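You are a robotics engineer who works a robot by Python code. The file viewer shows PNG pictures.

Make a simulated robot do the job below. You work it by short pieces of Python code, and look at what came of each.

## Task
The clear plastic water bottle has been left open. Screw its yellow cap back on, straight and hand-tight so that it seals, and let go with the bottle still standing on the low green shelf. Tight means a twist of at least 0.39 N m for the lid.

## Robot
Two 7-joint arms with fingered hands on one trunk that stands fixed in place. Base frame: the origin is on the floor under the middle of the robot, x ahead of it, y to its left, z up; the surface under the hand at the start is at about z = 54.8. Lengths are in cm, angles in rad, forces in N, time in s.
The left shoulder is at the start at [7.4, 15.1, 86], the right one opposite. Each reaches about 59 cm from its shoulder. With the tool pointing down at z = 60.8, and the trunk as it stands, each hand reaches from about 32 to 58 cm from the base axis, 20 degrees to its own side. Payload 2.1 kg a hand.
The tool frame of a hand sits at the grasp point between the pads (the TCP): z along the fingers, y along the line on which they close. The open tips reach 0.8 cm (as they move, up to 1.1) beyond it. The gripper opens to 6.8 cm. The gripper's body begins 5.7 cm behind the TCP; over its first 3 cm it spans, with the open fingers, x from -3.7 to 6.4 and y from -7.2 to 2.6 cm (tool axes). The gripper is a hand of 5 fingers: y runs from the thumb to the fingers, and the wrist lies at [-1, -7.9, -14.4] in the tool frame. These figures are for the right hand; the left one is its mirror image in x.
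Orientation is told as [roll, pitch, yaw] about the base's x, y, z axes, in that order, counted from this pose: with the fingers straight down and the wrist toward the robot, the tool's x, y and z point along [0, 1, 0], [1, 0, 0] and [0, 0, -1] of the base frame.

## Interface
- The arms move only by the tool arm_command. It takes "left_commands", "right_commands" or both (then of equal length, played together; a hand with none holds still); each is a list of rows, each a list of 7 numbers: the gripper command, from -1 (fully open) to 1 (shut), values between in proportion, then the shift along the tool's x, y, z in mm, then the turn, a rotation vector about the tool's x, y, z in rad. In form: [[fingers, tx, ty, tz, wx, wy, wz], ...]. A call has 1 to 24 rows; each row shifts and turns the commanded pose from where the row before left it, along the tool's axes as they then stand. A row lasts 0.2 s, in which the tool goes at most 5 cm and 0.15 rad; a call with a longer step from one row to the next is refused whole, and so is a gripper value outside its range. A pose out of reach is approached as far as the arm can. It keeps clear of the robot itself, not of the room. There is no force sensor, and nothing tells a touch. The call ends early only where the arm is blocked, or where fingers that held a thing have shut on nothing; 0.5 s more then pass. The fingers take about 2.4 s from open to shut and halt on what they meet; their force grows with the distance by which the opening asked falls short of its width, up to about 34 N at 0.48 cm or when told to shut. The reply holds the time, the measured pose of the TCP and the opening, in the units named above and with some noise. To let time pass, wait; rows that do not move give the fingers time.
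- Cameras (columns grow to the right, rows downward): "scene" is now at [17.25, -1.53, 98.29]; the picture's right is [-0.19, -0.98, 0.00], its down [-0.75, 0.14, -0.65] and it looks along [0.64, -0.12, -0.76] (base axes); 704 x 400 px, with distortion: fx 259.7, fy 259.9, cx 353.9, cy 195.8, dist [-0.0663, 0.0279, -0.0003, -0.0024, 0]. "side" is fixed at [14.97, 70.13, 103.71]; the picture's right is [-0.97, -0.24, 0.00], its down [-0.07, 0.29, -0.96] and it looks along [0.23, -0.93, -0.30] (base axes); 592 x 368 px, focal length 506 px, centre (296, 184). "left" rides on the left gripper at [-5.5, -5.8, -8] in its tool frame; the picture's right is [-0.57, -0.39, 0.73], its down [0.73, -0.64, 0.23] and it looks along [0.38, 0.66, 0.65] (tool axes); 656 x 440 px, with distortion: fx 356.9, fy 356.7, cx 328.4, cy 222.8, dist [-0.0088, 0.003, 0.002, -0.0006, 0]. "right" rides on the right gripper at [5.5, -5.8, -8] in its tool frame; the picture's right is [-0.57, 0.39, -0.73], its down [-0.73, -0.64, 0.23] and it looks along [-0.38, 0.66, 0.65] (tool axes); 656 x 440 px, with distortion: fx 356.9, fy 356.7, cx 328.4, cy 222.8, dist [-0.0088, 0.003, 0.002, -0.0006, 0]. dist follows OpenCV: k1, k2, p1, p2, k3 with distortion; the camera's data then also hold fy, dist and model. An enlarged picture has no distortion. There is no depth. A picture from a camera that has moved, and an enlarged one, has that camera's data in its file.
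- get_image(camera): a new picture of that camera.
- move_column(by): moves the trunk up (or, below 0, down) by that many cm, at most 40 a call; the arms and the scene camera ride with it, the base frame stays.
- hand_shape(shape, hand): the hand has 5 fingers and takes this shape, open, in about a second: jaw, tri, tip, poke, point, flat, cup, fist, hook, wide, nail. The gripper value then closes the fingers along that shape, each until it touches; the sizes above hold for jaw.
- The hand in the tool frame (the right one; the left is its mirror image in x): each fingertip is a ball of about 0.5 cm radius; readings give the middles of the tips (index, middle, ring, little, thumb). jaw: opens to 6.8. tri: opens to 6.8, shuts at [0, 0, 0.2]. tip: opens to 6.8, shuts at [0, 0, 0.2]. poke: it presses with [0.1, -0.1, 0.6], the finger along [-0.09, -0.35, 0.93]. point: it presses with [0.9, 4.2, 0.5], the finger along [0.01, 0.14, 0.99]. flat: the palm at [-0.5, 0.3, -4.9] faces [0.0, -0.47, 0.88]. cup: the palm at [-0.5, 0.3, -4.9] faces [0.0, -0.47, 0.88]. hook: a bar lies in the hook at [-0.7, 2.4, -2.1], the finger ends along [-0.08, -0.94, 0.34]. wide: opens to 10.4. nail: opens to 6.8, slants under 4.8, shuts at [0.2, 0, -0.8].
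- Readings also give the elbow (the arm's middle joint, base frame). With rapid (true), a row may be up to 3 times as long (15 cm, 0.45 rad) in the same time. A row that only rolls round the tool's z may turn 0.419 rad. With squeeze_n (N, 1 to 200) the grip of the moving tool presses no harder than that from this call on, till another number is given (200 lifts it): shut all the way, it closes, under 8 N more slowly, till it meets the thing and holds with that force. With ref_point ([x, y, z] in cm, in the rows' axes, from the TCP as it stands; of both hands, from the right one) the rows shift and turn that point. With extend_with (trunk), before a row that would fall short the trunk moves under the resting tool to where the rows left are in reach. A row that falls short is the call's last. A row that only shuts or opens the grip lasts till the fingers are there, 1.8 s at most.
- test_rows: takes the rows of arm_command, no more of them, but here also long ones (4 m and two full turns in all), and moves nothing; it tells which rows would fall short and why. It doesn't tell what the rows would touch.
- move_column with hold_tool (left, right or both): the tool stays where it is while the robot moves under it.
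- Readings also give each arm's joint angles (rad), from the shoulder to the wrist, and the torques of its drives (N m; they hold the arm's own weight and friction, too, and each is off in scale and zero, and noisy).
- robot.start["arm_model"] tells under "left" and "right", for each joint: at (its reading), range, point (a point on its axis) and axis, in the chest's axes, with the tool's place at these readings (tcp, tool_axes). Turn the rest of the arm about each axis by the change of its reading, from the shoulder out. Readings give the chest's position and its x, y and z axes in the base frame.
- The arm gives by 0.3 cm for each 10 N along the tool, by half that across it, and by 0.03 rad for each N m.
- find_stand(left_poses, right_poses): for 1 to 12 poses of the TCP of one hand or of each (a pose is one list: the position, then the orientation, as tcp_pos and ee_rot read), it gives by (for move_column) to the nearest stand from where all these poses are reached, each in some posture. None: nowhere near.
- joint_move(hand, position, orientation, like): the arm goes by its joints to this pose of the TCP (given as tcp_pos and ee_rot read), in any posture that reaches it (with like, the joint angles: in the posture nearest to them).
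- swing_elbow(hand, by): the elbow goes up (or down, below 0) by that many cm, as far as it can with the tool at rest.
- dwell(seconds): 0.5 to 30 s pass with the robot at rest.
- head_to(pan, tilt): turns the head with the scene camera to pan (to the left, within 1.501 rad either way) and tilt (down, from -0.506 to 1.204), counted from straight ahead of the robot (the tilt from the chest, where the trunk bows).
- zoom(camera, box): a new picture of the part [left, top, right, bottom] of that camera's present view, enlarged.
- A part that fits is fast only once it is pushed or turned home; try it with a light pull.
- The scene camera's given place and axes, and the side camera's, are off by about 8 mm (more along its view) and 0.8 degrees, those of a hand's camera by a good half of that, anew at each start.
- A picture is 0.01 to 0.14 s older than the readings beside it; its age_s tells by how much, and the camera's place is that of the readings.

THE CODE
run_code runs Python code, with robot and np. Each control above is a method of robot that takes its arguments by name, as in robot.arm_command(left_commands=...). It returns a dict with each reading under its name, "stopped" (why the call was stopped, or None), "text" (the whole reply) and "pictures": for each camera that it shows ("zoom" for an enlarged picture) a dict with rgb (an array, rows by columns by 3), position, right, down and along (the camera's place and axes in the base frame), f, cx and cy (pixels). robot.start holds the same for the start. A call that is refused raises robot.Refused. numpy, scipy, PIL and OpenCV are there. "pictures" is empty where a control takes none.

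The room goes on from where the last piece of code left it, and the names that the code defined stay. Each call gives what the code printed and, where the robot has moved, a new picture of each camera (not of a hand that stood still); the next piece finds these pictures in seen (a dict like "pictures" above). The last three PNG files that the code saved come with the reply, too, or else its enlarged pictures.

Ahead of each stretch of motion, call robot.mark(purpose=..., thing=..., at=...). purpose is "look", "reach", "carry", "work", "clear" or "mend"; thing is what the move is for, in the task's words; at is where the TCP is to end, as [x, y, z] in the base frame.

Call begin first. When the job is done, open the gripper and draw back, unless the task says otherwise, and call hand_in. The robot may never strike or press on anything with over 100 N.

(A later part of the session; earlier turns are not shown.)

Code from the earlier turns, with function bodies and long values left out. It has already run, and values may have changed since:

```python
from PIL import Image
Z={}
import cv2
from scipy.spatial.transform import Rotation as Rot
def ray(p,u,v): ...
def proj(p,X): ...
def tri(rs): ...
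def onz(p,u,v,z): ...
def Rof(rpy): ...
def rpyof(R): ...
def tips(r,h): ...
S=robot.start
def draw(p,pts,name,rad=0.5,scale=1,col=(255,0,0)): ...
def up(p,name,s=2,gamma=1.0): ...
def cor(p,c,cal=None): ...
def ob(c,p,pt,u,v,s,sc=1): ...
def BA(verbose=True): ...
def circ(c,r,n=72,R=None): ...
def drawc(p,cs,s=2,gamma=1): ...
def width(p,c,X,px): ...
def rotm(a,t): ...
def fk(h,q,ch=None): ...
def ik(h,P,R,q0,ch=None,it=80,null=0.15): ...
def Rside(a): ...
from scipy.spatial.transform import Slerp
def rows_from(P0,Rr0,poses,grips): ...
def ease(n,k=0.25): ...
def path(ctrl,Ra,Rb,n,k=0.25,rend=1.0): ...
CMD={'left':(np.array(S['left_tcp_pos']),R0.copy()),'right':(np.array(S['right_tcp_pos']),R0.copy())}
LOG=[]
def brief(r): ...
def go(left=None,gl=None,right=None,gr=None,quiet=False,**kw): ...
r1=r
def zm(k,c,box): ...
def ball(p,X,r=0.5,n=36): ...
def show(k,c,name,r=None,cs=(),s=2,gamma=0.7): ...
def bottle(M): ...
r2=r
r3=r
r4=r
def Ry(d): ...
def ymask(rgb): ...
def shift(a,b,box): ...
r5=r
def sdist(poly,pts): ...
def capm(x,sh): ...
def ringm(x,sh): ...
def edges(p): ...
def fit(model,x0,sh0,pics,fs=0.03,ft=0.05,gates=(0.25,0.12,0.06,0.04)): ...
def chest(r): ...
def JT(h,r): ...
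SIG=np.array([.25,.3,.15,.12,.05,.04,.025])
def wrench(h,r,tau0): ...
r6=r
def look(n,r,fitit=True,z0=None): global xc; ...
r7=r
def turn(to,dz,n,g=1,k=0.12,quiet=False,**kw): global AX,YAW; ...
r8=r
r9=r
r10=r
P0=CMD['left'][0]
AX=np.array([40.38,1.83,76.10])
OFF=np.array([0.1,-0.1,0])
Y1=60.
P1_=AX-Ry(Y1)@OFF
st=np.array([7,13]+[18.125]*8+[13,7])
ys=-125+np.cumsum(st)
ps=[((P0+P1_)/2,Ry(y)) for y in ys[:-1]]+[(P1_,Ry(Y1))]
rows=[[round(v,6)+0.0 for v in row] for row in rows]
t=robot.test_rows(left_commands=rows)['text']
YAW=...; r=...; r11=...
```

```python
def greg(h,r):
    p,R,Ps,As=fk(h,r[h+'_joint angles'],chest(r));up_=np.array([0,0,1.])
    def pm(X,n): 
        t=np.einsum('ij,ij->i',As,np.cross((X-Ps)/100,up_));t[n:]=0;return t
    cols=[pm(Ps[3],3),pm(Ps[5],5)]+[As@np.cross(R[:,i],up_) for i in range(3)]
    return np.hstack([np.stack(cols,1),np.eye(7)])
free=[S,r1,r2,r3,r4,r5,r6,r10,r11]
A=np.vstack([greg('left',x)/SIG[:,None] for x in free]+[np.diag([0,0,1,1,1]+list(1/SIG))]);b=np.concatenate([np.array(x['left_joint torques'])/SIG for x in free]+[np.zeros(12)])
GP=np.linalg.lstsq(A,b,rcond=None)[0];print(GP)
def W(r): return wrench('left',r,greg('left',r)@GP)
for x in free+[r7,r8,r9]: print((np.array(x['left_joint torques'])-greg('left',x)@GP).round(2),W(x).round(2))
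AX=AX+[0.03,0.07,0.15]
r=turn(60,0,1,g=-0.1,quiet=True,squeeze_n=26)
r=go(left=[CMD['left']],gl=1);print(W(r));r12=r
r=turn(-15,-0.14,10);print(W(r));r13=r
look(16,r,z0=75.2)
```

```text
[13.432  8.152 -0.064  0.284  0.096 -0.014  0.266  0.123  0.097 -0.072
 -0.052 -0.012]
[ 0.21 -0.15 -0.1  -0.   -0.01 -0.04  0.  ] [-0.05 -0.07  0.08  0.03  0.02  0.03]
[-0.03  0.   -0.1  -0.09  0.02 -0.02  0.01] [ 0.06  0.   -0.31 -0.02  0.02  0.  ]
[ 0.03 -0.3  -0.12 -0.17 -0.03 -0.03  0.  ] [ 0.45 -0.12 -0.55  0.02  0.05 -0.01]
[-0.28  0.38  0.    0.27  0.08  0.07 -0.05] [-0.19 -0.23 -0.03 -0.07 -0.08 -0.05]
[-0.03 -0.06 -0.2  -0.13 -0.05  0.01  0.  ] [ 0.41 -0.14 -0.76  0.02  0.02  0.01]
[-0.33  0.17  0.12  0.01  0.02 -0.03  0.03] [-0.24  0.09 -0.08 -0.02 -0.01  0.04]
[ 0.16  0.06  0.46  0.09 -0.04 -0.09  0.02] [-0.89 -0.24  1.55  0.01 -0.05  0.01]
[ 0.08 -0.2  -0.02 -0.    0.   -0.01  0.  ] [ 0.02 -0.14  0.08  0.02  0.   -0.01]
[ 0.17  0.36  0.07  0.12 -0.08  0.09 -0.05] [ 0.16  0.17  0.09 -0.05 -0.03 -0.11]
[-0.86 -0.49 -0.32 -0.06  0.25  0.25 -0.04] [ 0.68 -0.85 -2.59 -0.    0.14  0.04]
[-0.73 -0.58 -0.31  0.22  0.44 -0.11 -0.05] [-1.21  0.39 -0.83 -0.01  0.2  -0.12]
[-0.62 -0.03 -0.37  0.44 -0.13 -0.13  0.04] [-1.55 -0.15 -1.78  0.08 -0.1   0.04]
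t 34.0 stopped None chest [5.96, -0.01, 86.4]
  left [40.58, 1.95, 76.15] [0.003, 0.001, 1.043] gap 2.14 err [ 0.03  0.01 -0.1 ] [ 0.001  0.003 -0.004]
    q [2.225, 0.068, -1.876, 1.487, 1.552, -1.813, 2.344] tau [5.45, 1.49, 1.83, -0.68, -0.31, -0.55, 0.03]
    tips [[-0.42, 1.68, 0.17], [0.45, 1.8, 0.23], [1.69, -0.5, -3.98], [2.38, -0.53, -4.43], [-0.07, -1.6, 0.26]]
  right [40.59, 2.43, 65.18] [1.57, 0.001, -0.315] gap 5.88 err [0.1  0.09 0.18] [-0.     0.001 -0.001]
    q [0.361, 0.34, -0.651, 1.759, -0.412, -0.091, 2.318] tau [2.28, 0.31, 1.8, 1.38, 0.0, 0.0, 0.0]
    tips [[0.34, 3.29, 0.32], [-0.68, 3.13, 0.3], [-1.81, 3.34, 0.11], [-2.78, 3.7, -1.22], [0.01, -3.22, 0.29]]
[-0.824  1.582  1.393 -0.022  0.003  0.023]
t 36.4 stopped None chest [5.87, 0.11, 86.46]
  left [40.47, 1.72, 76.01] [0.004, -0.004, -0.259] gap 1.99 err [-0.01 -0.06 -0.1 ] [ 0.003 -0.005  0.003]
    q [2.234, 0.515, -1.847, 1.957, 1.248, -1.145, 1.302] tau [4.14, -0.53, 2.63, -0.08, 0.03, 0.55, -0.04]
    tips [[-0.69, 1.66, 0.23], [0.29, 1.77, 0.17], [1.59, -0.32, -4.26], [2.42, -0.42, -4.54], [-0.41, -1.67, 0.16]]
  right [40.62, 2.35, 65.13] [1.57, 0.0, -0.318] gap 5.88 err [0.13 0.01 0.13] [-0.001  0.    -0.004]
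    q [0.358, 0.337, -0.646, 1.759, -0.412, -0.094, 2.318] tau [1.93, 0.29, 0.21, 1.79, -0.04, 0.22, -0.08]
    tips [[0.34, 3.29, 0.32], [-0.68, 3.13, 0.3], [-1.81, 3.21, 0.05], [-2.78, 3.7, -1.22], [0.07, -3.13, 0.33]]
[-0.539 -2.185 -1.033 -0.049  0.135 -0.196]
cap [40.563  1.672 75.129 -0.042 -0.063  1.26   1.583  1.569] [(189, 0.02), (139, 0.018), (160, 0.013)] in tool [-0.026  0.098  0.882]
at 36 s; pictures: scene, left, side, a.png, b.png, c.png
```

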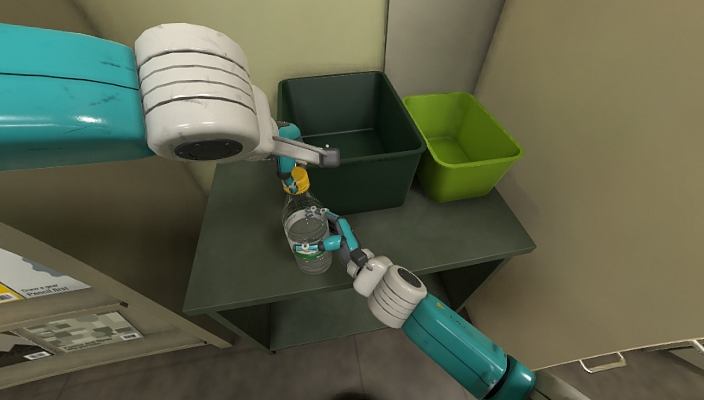

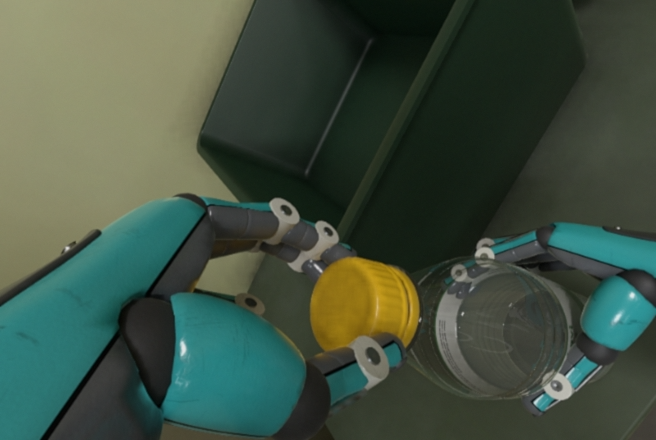

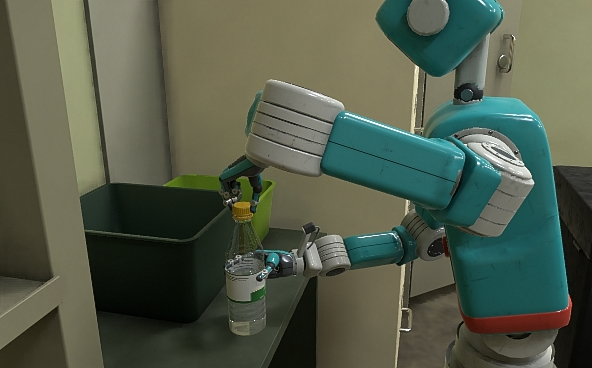

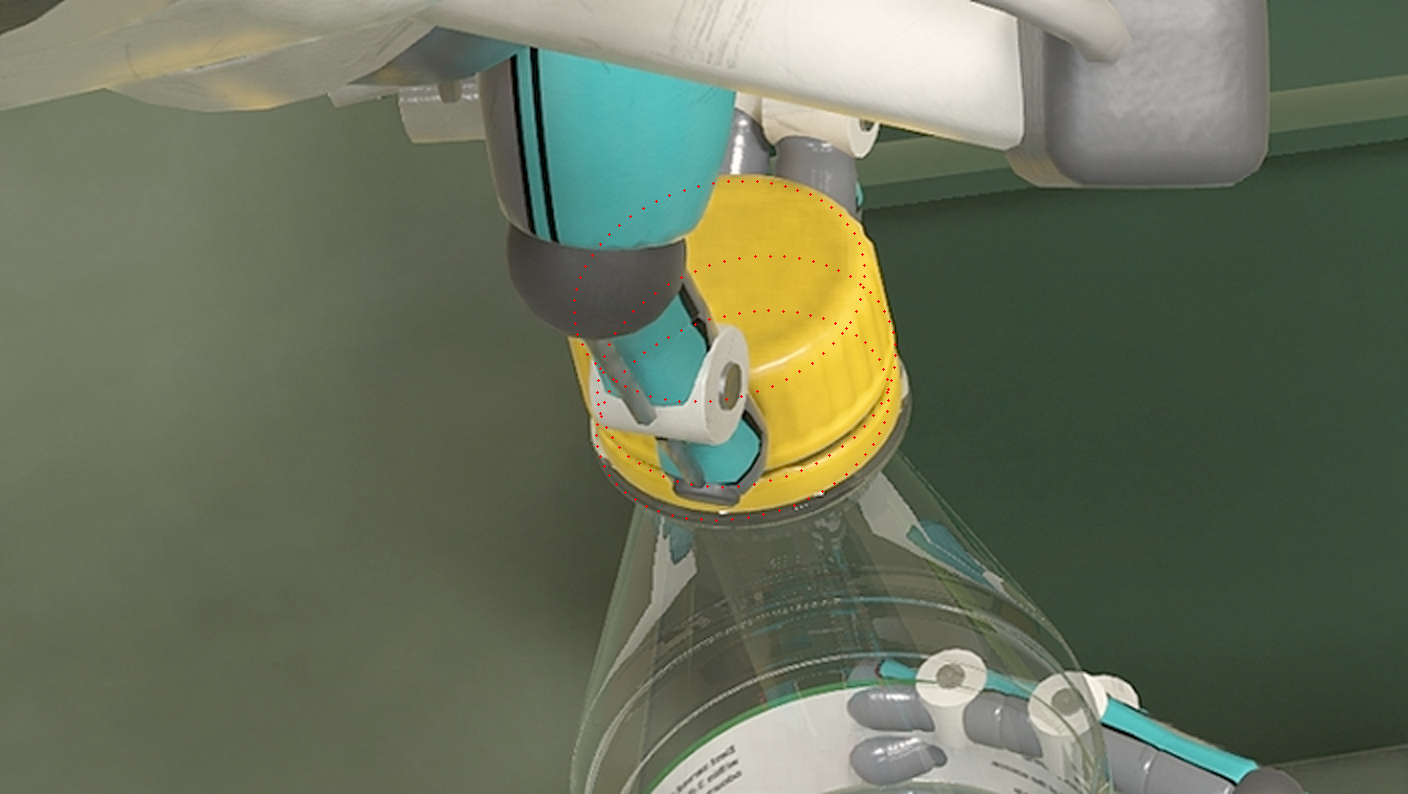

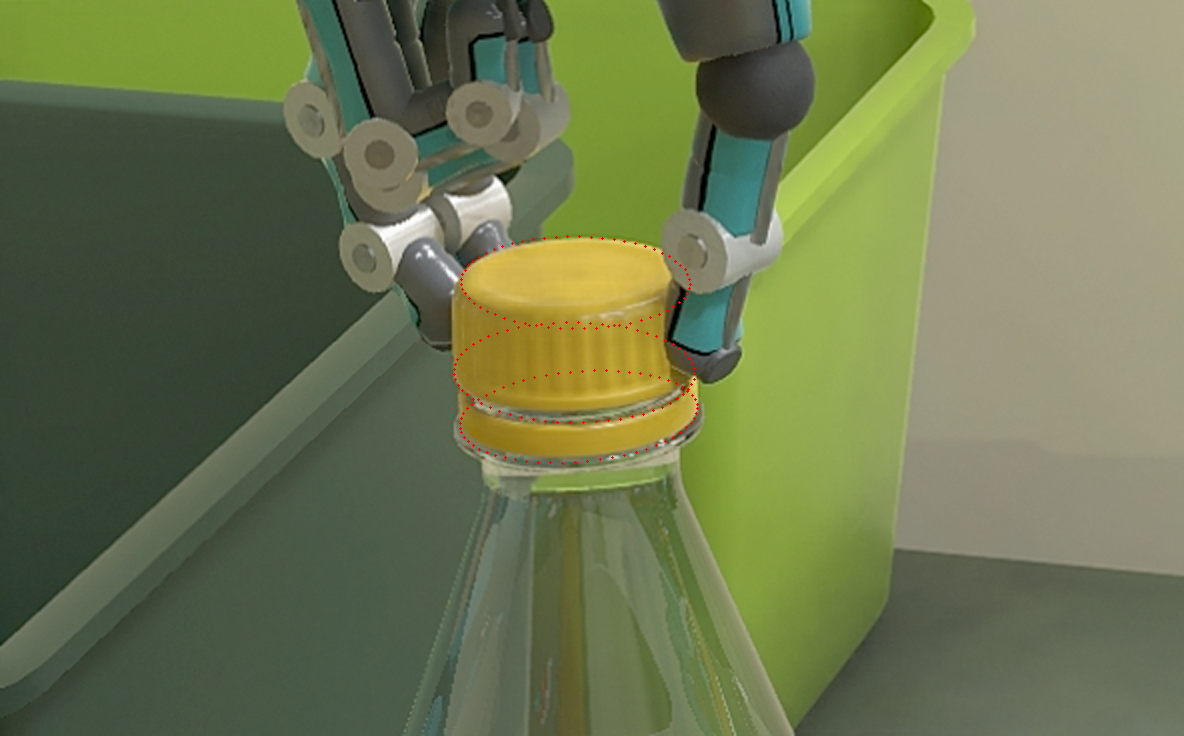

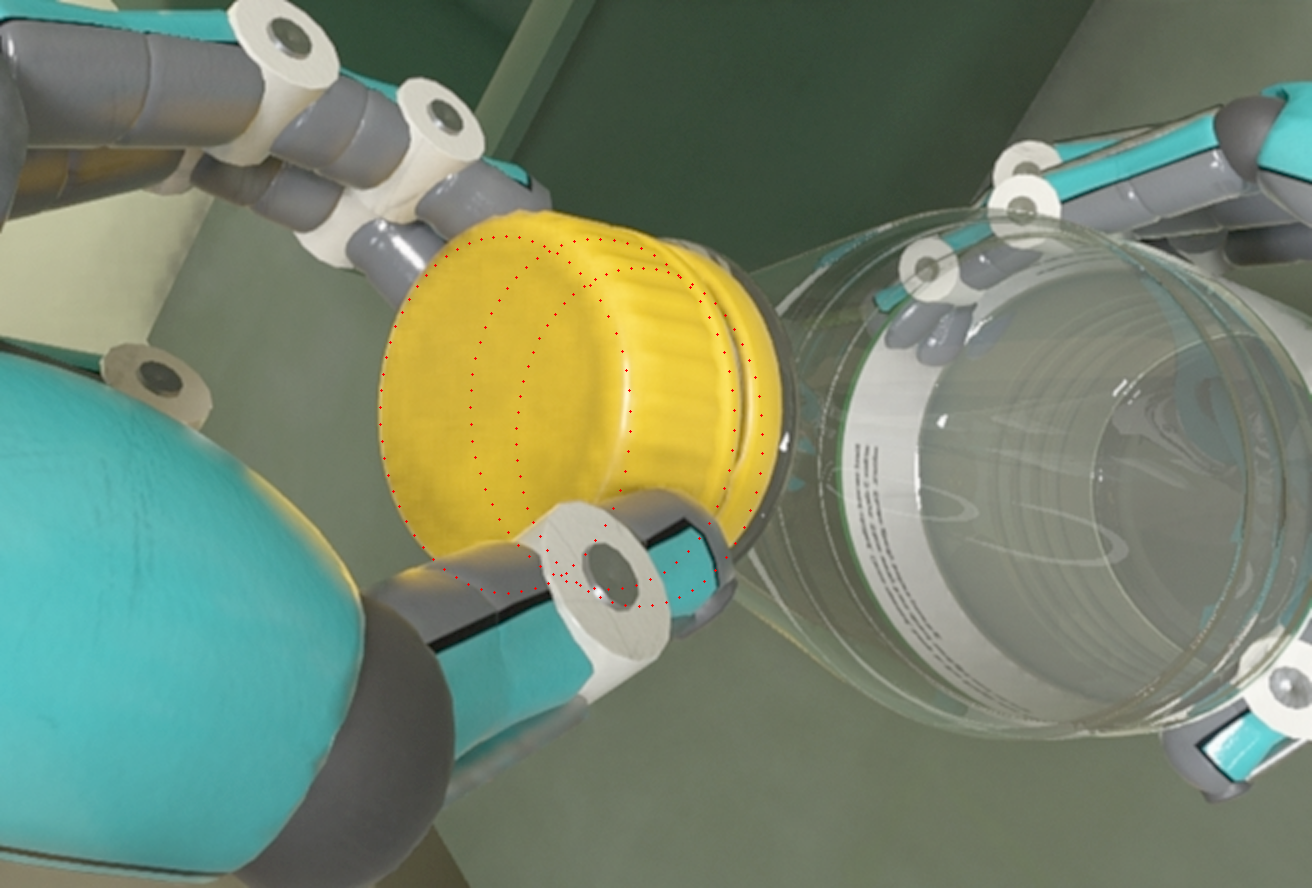

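```python
def turn(to,dz,n,g=1,k=0.12,quiet=False,off=None,**kw):
    global YAW,AX,OFF
    ps=[];o1=OFF if off is None else np.array(off)
    for t in ease(n,k):
        R=Ry(YAW+(to-YAW)*t);ps.append((AX+np.array([0,0,dz*t])-R@(OFF+(o1-OFF)*t),R))
    r=go(left=ps,gl=g,quiet=quiet,**kw);YAW=to;AX=AX+[0,0,dz];OFF=o1;return r
tauR=np.mean([x['right_joint torques'] for x in(r2,r3,r4,r5,r6,r10,r11)],0)
def line(r):
    print(YAW,'yaw err',round(r['left_ee_rot'][2]-np.radians(YAW),3),'gap',r['left_finger_gap'],'L',W(r).round(2),'R',wrench('right',r,tauR).round(2),'tau',r['left_joint torques'][4:],r['right_joint torques'][4:],'Ryaw',r['right_ee_rot'][2],[r['left_fingertips'][i] for i in(0,1,4)])
line(r13)
r=turn(-47,-0.03,4,quiet=True,off=[-0.08,0.0,0]);line(r);r14=r
look(17,r,z0=75.15)
```

```text
-15 yaw err 0.003 gap 1.99 L [-0.54 -2.19 -1.03 -0.05  0.14 -0.2 ] R [-2.    1.89 -0.95 -0.02 -0.02 -0.22] tau [0.03, 0.55, -0.04] [-0.04, 0.22, -0.08] Ryaw -0.318 [[-0.69, 1.66, 0.23], [0.29, 1.77, 0.17], [-0.41, -1.67, 0.16]]
-47 yaw err 0.011 gap 1.79 L [-5.41  1.07  0.93 -0.07  0.21 -0.35] R [ 6.36  2.04 -2.14  0.05 -0.01  0.39] tau [0.77, 0.09, -0.1] [0.05, -0.15, -0.01] Ryaw -0.324 [[-1.16, 1.63, 0.27], [0.43, 1.6, 0.12], [-1.3, -1.43, 0.05]]
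cap [40.316  1.742 75.167 -0.037 -0.004  1.26   1.57   1.599] [(195, 0.018), (147, 0.019), (166, 0.021)] in tool [-0.462 -0.009  0.932]
at 38 s; pictures: scene, left, side, a.png, b.png, c.png
```

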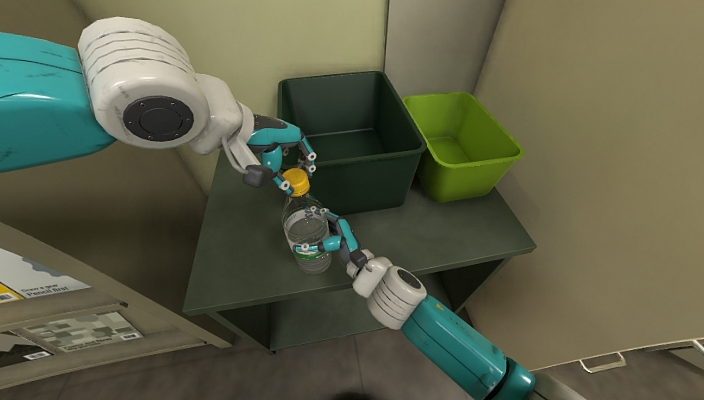

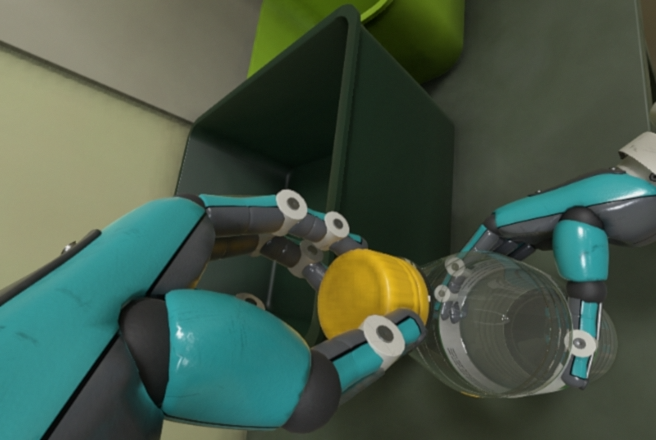

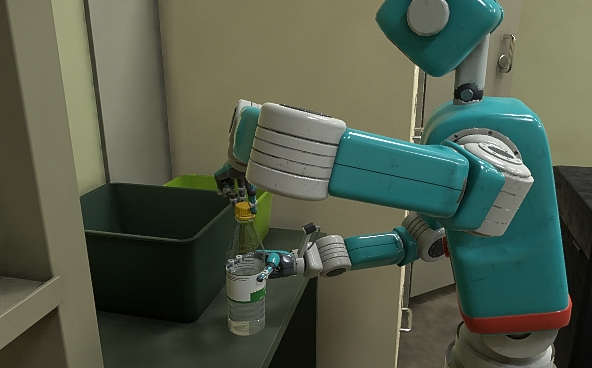

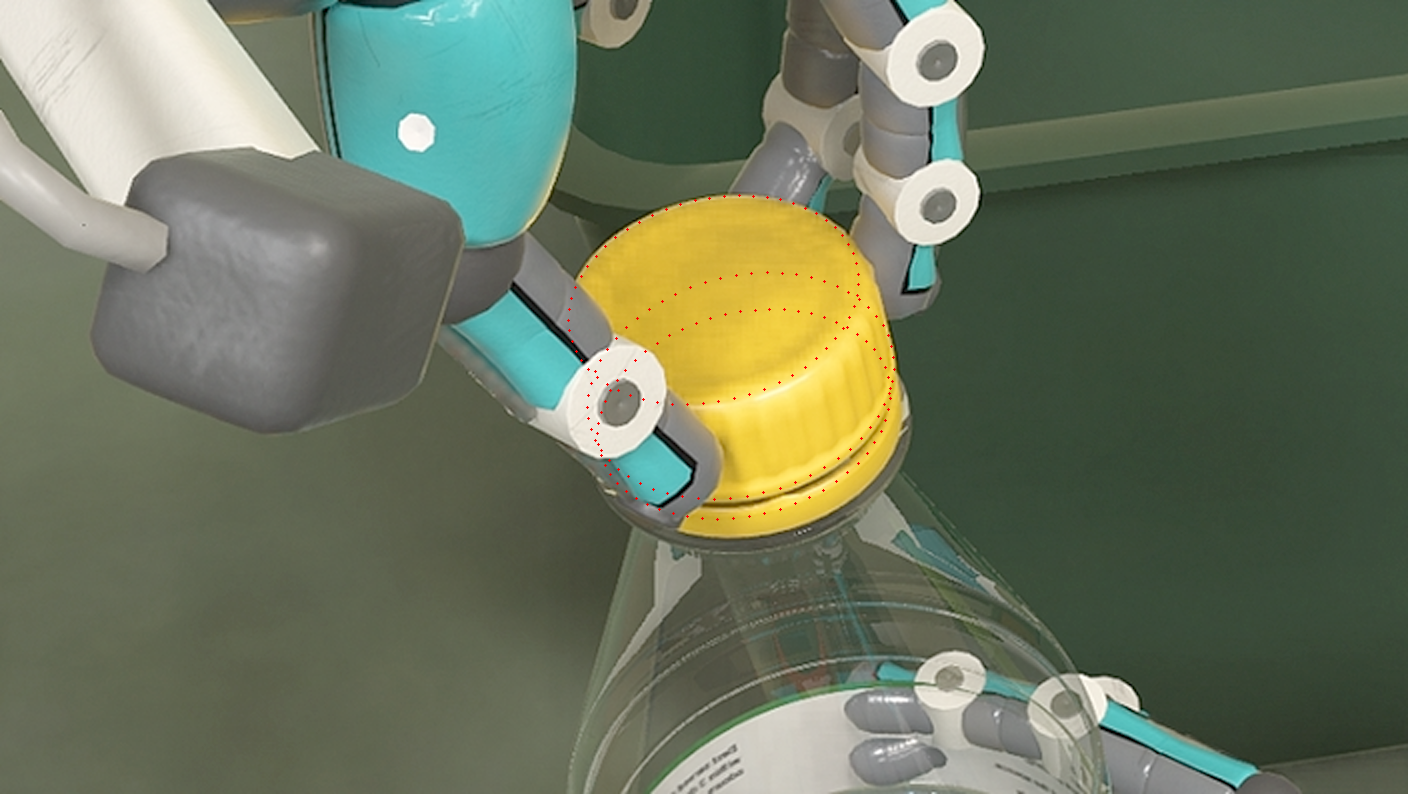

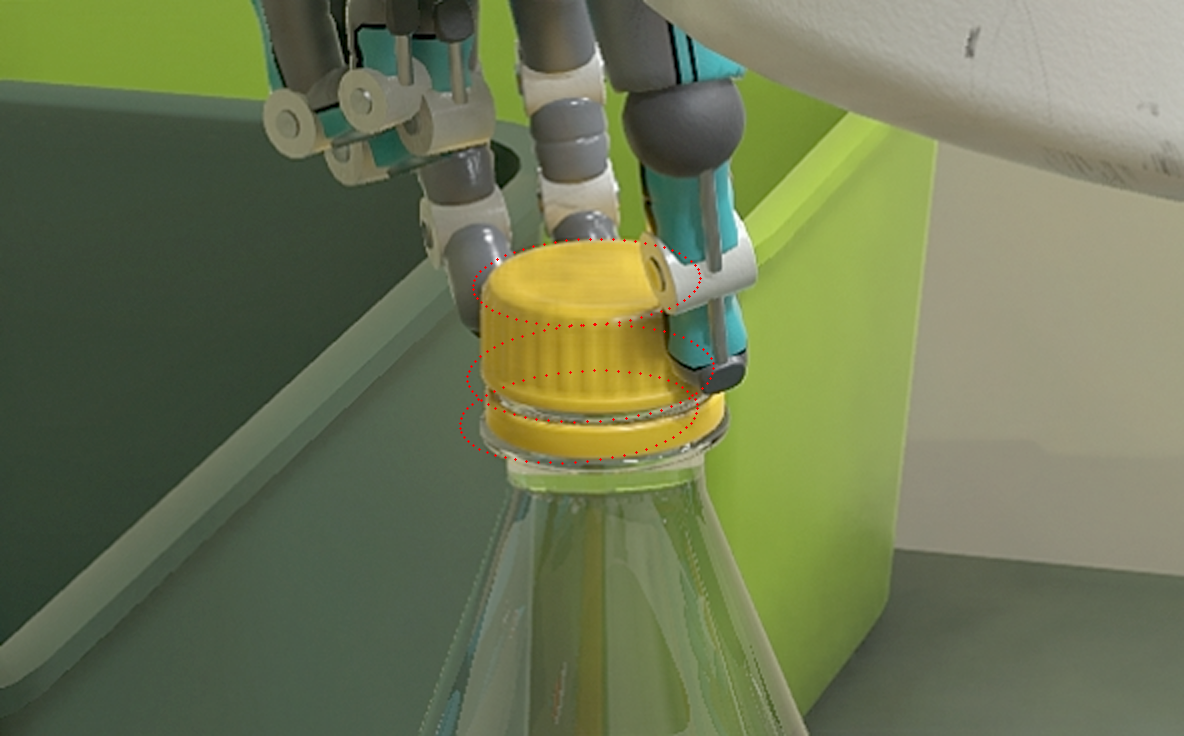

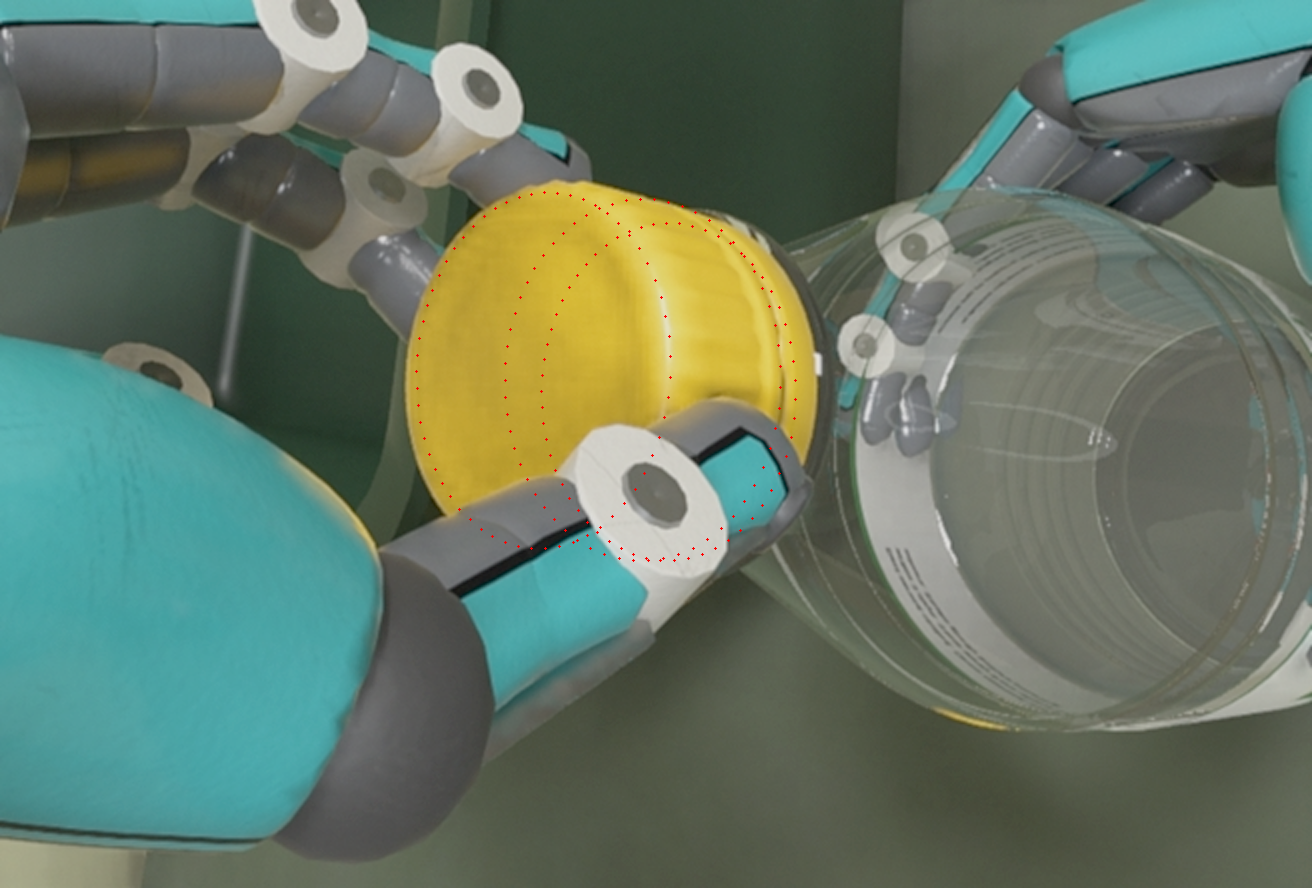

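```python
r=turn(-59,0,2,quiet=True);line(r);r15=r;brief(r)
look(18,r,fitit=False)
```

```text
-59 yaw err 0.005 gap 1.82 L [ 2.77  2.58 -1.18  0.11 -0.01 -0.1 ] R [-2.59 -0.43 -2.48 -0.01  0.06  0.54] tau [-0.64, -0.16, -0.19] [0.07, 0.36, -0.04] Ryaw -0.322 [[-0.71, 1.37, 0.23], [0.87, 1.66, 0.17], [-0.86, -1.18, 0.14]]
t 38.6 stopped None chest [5.91, 0.13, 86.45]
  left [40.38, 1.88, 75.93] [0.0, -0.004, -1.025] gap 1.82 err [-0.1  -0.06 -0.15] [-0.003 -0.002  0.005]
    q [2.107, 0.648, -1.747, 1.792, 1.716, -0.874, 0.124] tau [4.38, 0.54, 2.1, -1.19, -0.64, -0.16, -0.19]
    tips [[-0.71, 1.37, 0.23], [0.87, 1.66, 0.17], [1.59, -0.32, -4.26], [2.42, -0.42, -4.54], [-0.86, -1.18, 0.14]]
  right [40.52, 2.38, 65.11] [1.57, 0.003, -0.322] gap 5.88 err [0.03 0.04 0.11] [ 0.     0.003 -0.008]
    q [0.361, 0.332, -0.648, 1.758, -0.414, -0.099, 2.316] tau [1.5, 1.57, -0.34, 1.34, 0.07, 0.36, -0.04]
    tips [[0.34, 3.29, 0.32], [-0.68, 3.13, 0.3], [-1.84, 3.21, 0.08], [-2.78, 3.7, -1.22], [0.11, -3.2, 0.34]]
at 39 s; pictures: scene, left, side, a.png, b.png, c.png
```

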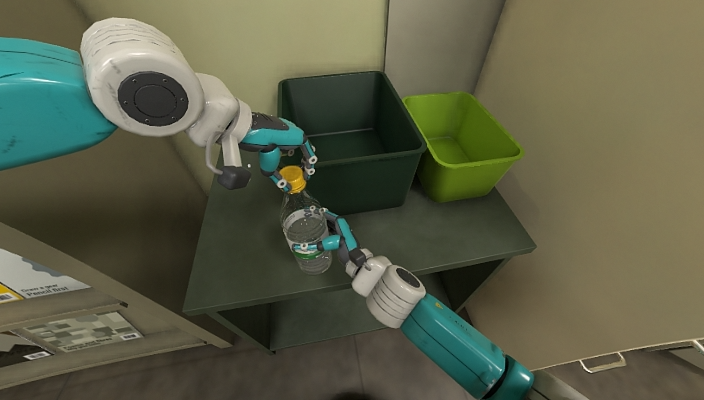

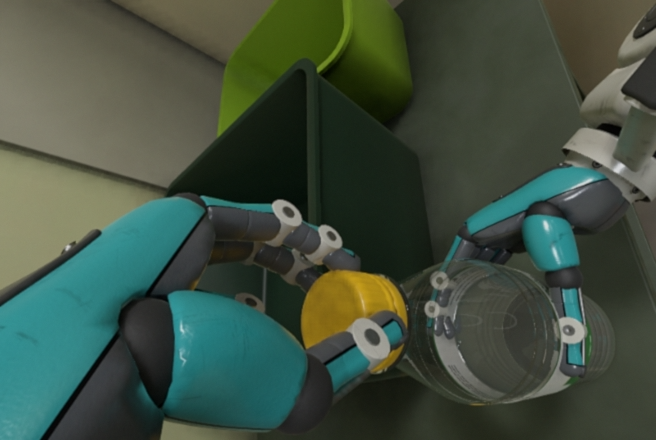

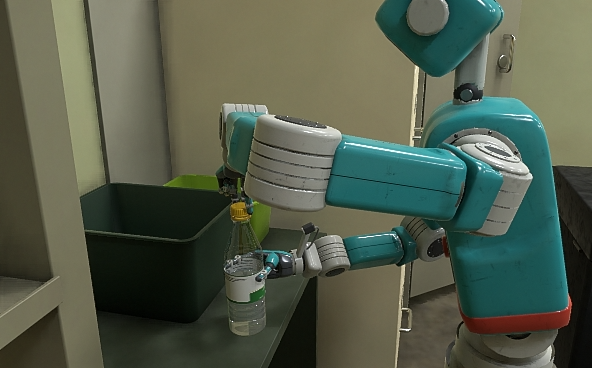

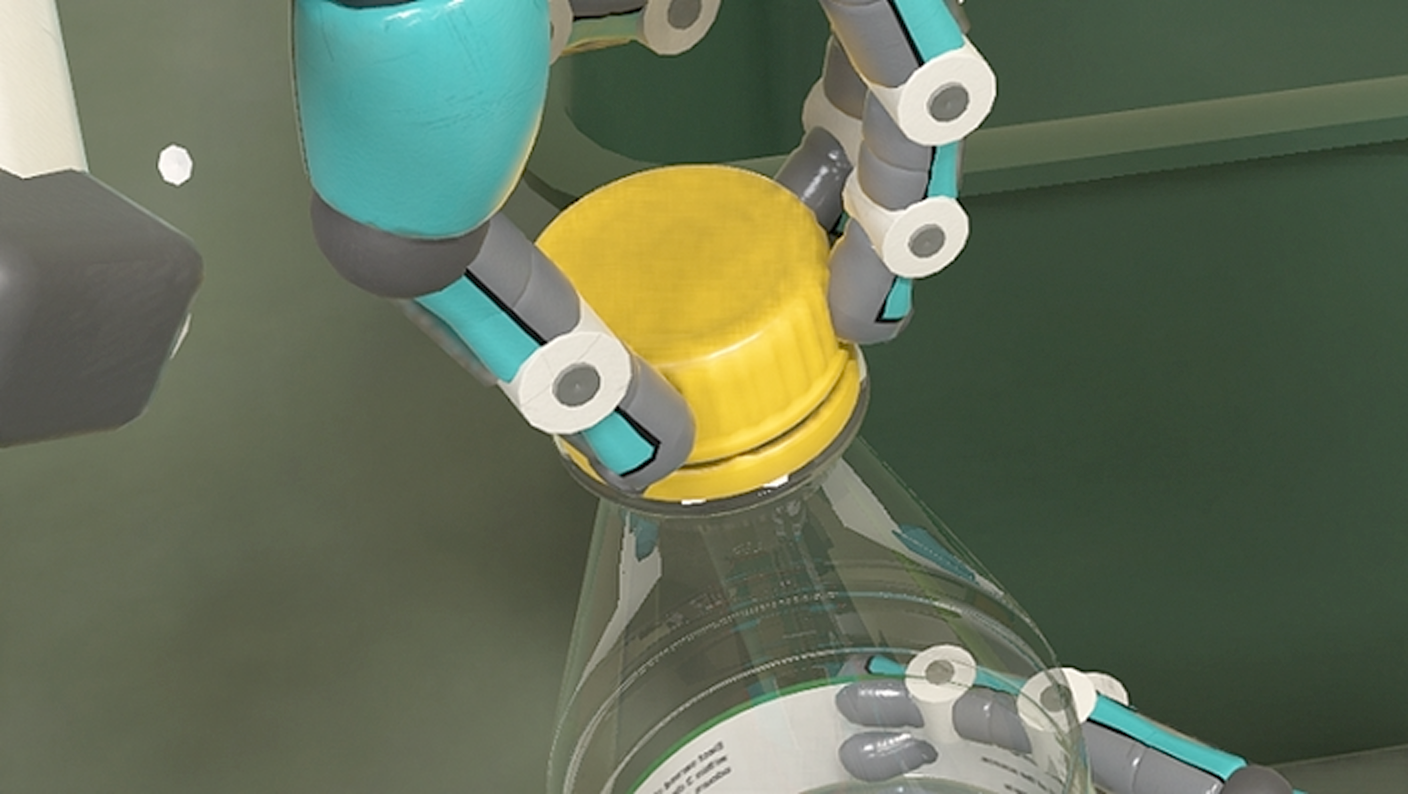

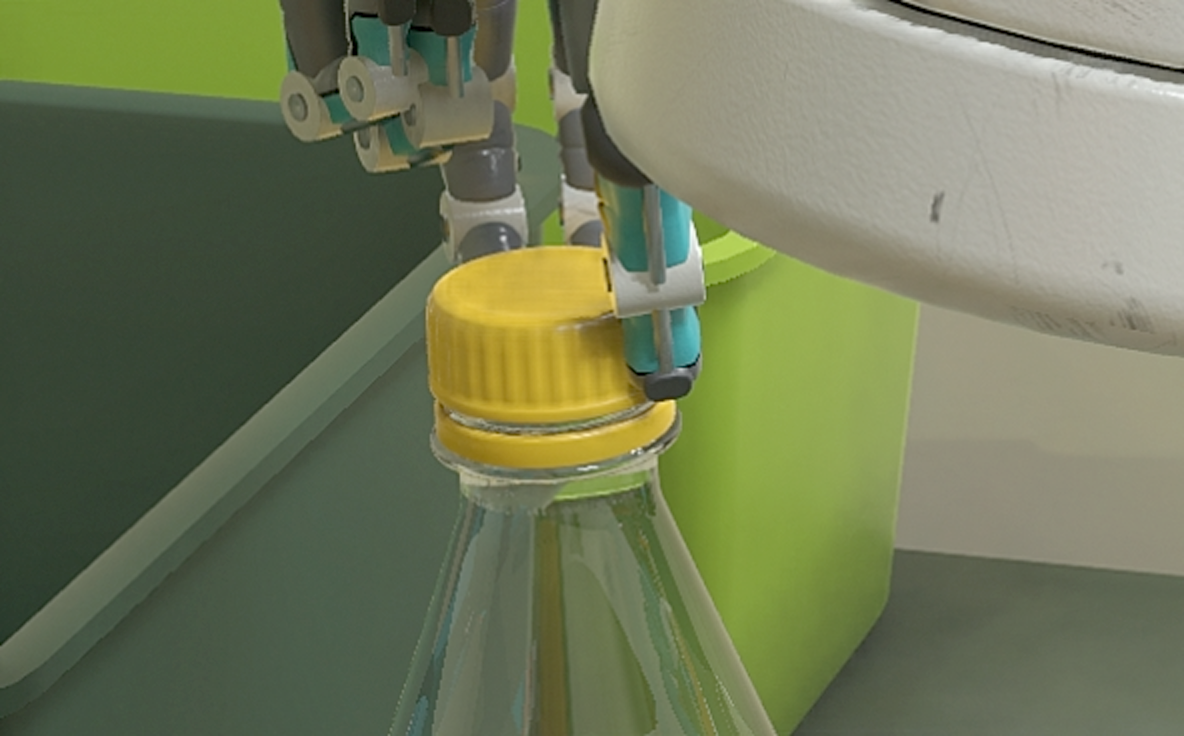

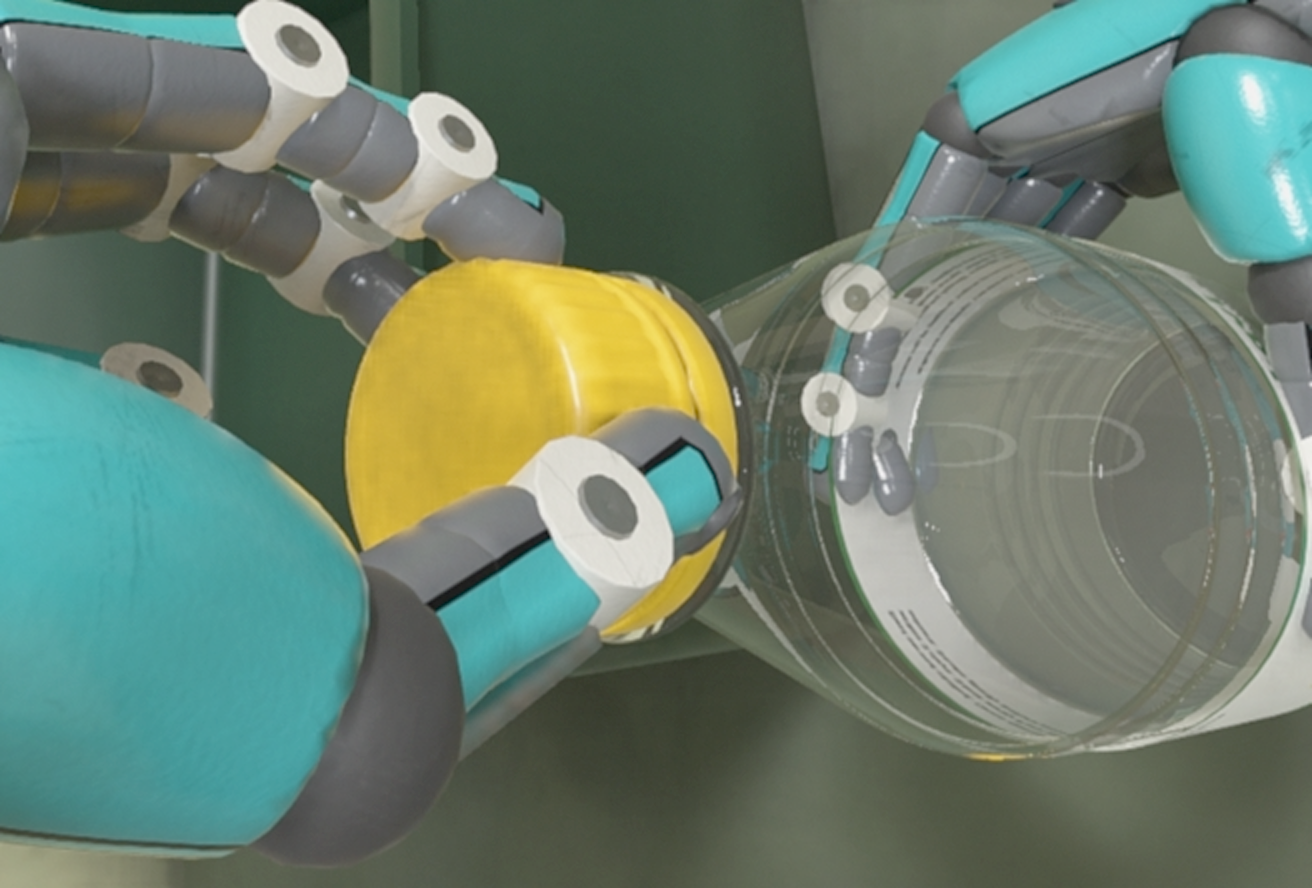

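```python
tiles=[]
cx={12:582,13:585,14:589,15:581,16:578,17:604,18:555}
for n,c in cx.items():
    im=Z['d%d'%n]['rgb'];c=c//2
    t=cv2.resize(im[150:245,c-35:c+35],None,fx=4,fy=4,interpolation=cv2.INTER_CUBIC);tiles.append(t)
    prof=im[190:240,c-8:c+8].astype(float).mean(1);y=prof[:,0]-prof[:,2]
    yy=np.interp(np.arange(0,49,0.1),np.arange(50),y);th=(np.percentile(y,80)+y.min())/2
    cr=np.where(np.diff((yy>th).astype(int))!=0)[0]*0.1+190
    print(n,cr, 'cap bottom to ring bottom px',cr[-1]-cr[0] if len(cr)>2 else None)
Image.fromarray(np.hstack(tiles)).save('a.png')
zm('s19','scene',[260,160,380,275]);show('s19','scene','b.png')
def Rh(a,up):
    z=np.array([np.cos(np.radians(a)),np.sin(np.radians(a)),0]);x=np.array([0,0,float(up)]);return np.stack([x,np.cross(z,x),z],1)
for up_,angs in((-1,(-30,-45,-60,-75,-90,-110,-130)),(1,(30,15,0,-15,-30,-50,-70))):
    for a in angs:
        q=r15['left_joint angles'];sl=Slerp([0,1],Rot.from_matrix([CMD['left'][1],Rh(a,up_)]))
        for t in np.linspace(0,1,6): q,e1,e2,Ps=ik('left',np.array([40.45,1.85,75.8]),sl(t).as_matrix(),q,it=20)
        print(up_,a,round(np.degrees(Rot.from_matrix(CMD['left'][1].T@Rh(a,up_)).magnitude())),q,round(e1,2),round(e2,3),Ps[3],Ps[5])
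```

```text
12 [198.2 213.6 230.4] cap bottom to ring bottom px 32.20000000000002
13 [202.9 215.3 231.9] cap bottom to ring bottom px 29.0
14 [205.6 214.5 231.2] cap bottom to ring bottom px 25.599999999999994
15 [205.2 214.2 231. ] cap bottom to ring bottom px 25.80000000000001
16 [204.7 211.3 227.6] cap bottom to ring bottom px 22.900000000000006
17 [205.9 211.8 228.4] cap bottom to ring bottom px 22.5
18 [210.6 216.4 232.9] cap bottom to ring bottom px 22.30000000000001
-1 -30 138 [ 0.334  0.031 -0.709  2.186 -1.006 -1.053  2.356] 0.0 0.0 [11.304 14.145 64.417] [24.027  2.186 74.813]
-1 -45 128 [ 0.294  0.136 -0.551  2.272 -0.57  -0.82   2.138] 0.0 0.0 [10.653 16.764 64.349] [24.673  6.424 74.813]
-1 -60 119 [ 0.352  0.327 -0.46   2.26  -0.076 -0.66   1.972] 0.0 0.0 [11.948 21.067 65.356] [26.394 10.351 74.813]
-1 -75 111 [ 0.491  0.568 -0.497  2.153  0.437 -0.447  1.797] 0.0 0.0 [14.239 25.855 68.097] [29.073 13.698 74.813]
-1 -90 104 [ 1.042  0.927 -1.127  1.967  1.838  0.027  0.823] 0.0 0.0 [18.879 31.213 76.38 ] [32.525 16.237 74.816]
-1 -110 96 [ 0.83   0.596 -0.569  1.621  2.113 -0.796  0.355] 0.0 0.0 [19.616 26.26  71.523] [37.923 18.08  74.818]
-1 -130 92 [ 1.049  0.393 -0.546  1.15   2.185 -1.337  0.181] 0.0 0.0 [23.827 22.263 73.263] [43.627 17.965 74.819]
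1 30 90 [ 1.625  0.377 -1.869  2.214 -0.33  -1.772  0.184] 0.0 0.0 [28.09  20.912 81.296] [24.027  1.52  76.782]
1 15 91 [ 1.477  0.628 -1.732  2.315 -0.462 -1.343  0.073] 0.0 0.0 [25.343 25.928 79.302] [24.501  5.781 76.782]
1 0 94 [ 1.35   0.836 -1.566  2.319 -0.492 -0.846  0.048] 0.0 0.0 [22.185 29.636 78.638] [26.062  9.775 76.782]
1 -15 99 [ 1.168  0.947 -1.299  2.224 -0.42  -0.317 -0.033] 0.0 0.0 [19.593 31.42  77.69 ] [28.603 13.228 76.782]
1 -30 105 [ 1.263  0.986 -1.338  2.047  0.122  0.149 -0.498] 0.0 0.0 [19.737 31.977 79.132] [31.95  15.906 76.78 ]
1 -50 115 [ 0.767  0.497 -0.378  1.713  2.025 -1.125 -2.662] 0.0 0.0 [19.267 24.717 70.193] [37.264 17.965 76.784]
1 -70 127 [ 0.986  0.311 -0.32   1.268  2.07  -1.654 -2.798] 0.0 0.0 [23.405 21.046 72.154] [42.968 18.082 76.785]
at 39 s; pictures: a.png, b.png
```

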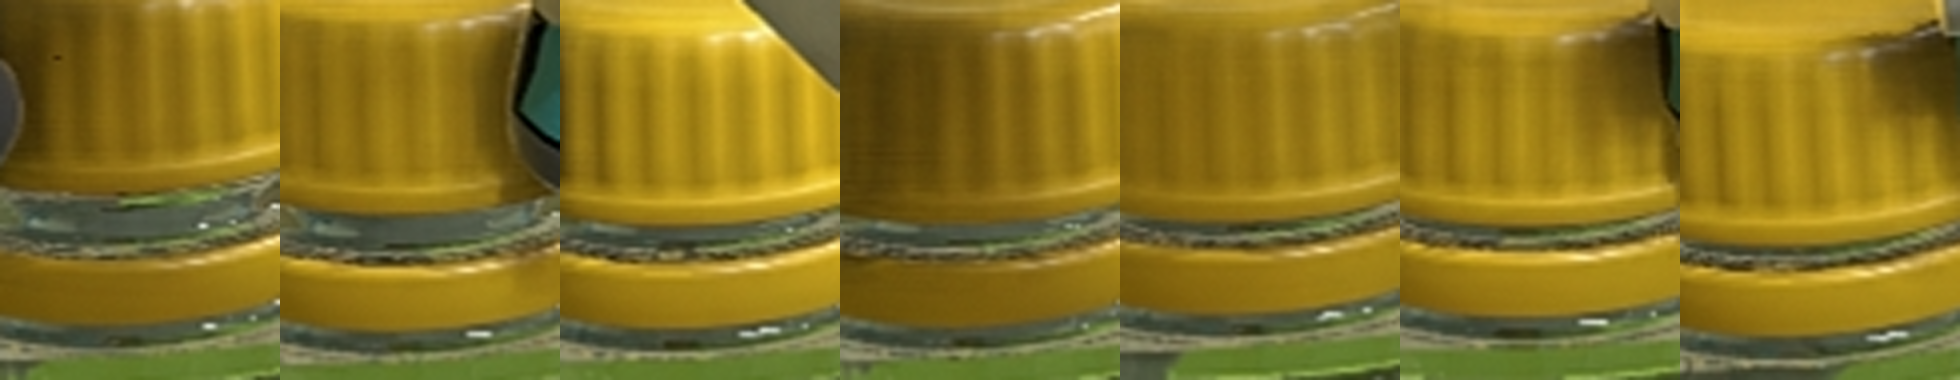

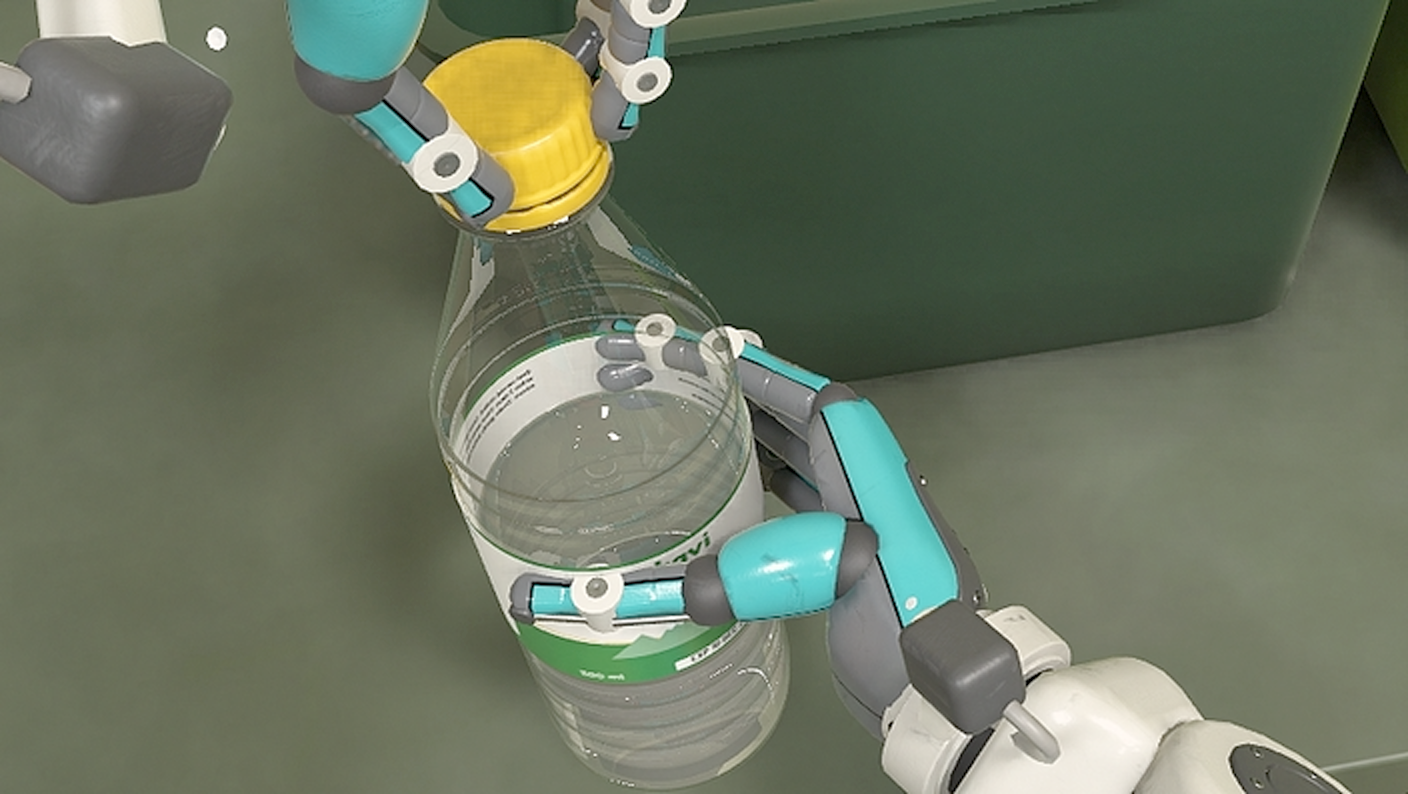

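```python
for x in (r13,r14,r15): print(x['time'],x['left_tcp_pos'],x['left_ee_rot'],x['right_tcp_pos'],x['right_ee_rot'],x['left_joint torques'],x['right_joint torques'])
print([(k,Z[k]['age_s']) for k in('s17','d17','l17','s18','d18','l18')])
for h in('left','right'):
    A=JT(h,r15)/SIG[:,None];Cv=np.linalg.inv(A.T@A+np.diag(1/np.array([10,10,10,.3,.3,1.])**2));print(h,np.sqrt(np.diag(Cv)));print(JT(h,r15))
r=robot.dwell(seconds=0.5);LOG.append(r);line(r);brief(r);r16=r
look(20,r,fitit=False)
```

```text
36.4 [40.47, 1.72, 76.01] [0.004, -0.004, -0.259] [40.62, 2.35, 65.13] [1.57, 0.0, -0.318] [4.14, -0.53, 2.63, -0.08, 0.03, 0.55, -0.04] [1.93, 0.29, 0.21, 1.79, -0.04, 0.22, -0.08]
37.6 [40.65, 2.06, 76.1] [0.001, -0.009, -0.809] [40.58, 2.39, 65.15] [1.57, -0.001, -0.324] [4.67, -0.88, 2.34, 0.91, 0.77, 0.09, -0.1] [3.1, 0.1, 1.49, 0.92, 0.05, -0.15, -0.01]
38.6 [40.38, 1.88, 75.93] [0.0, -0.004, -1.025] [40.52, 2.38, 65.11] [1.57, 0.003, -0.322] [4.38, 0.54, 2.1, -1.19, -0.64, -0.16, -0.19] [1.5, 1.57, -0.34, 1.34, 0.07, 0.36, -0.04]
[('s17', 0.053), ('d17', 0.113), ('l17', 0.046), ('s18', 0.054), ('d18', 0.113), ('l18', 0.046)]
left [0.911 0.973 0.538 0.148 0.145 0.081]
[[ 0.097 -0.     0.327  0.    -1.    -0.   ]
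 [ 0.126  0.285  0.038 -0.288 -0.     0.958]
 [ 0.028 -0.149  0.298 -0.764 -0.604 -0.23 ]
 [-0.258 -0.114 -0.065  0.182  0.14  -0.973]
 [-0.125 -0.061  0.001 -0.437  0.898  0.047]
 [ 0.056 -0.131  0.081 -0.898 -0.433 -0.082]
 [-0.016 -0.019  0.006 -0.321  0.516  0.794]]
right [1.203 0.971 0.723 0.149 0.176 0.249]
[[ 0.206 -0.     0.329  0.    -1.    -0.   ]
 [ 0.02  -0.243 -0.174 -0.993 -0.    -0.117]
 [ 0.232 -0.286  0.126  0.11  -0.326 -0.939]
 [-0.077  0.093  0.346  0.569 -0.754  0.328]
 [-0.002  0.001  0.012  0.78   0.621  0.074]
 [-0.082  0.078  0.119  0.417 -0.604  0.679]
 [ 0.006 -0.008  0.023  0.822  0.569  0.002]]
-59 yaw err 0.007 gap 1.76 L [ 1.09  0.78 -2.05  0.14 -0.16 -0.12] R [-4.14 -0.85 -1.53  0.   -0.1  -0.19] tau [-0.5, -0.02, -0.23] [-0.14, 0.21, -0.1] Ryaw -0.32 [[-0.78, 1.43, 0.15], [0.65, 1.68, 0.16], [-0.86, -1.18, 0.14]]
t 39.1 stopped None chest [5.9, 0.13, 86.45]
  left [40.41, 1.89, 75.92] [0.001, -0.003, -1.023] gap 1.76 err [-0.07 -0.05 -0.16] [-0.002 -0.002  0.007]
    q [2.105, 0.648, -1.745, 1.789, 1.717, -0.876, 0.122] tau [5.02, -0.11, 1.72, -0.29, -0.5, -0.02, -0.23]
    tips [[-0.78, 1.43, 0.15], [0.65, 1.68, 0.16], [1.59, -0.32, -4.26], [2.42, -0.42, -4.54], [-0.86, -1.18, 0.14]]
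  right [40.49, 2.35, 65.1] [1.57, 0.003, -0.32] gap 5.9 err [0.   0.01 0.1 ] [ 0.     0.003 -0.006]
    q [0.361, 0.333, -0.648, 1.758, -0.414, -0.099, 2.316] tau [1.12, 0.47, 0.56, 1.49, -0.14, 0.21, -0.1]
    tips [[0.34, 3.29, 0.32], [-0.68, 3.13, 0.3], [-1.84, 3.21, 0.08], [-2.78, 3.7, -1.22], [0.11, -3.2, 0.34]]
at 39 s; pictures: scene, side, a.png, b.png, c.png
```

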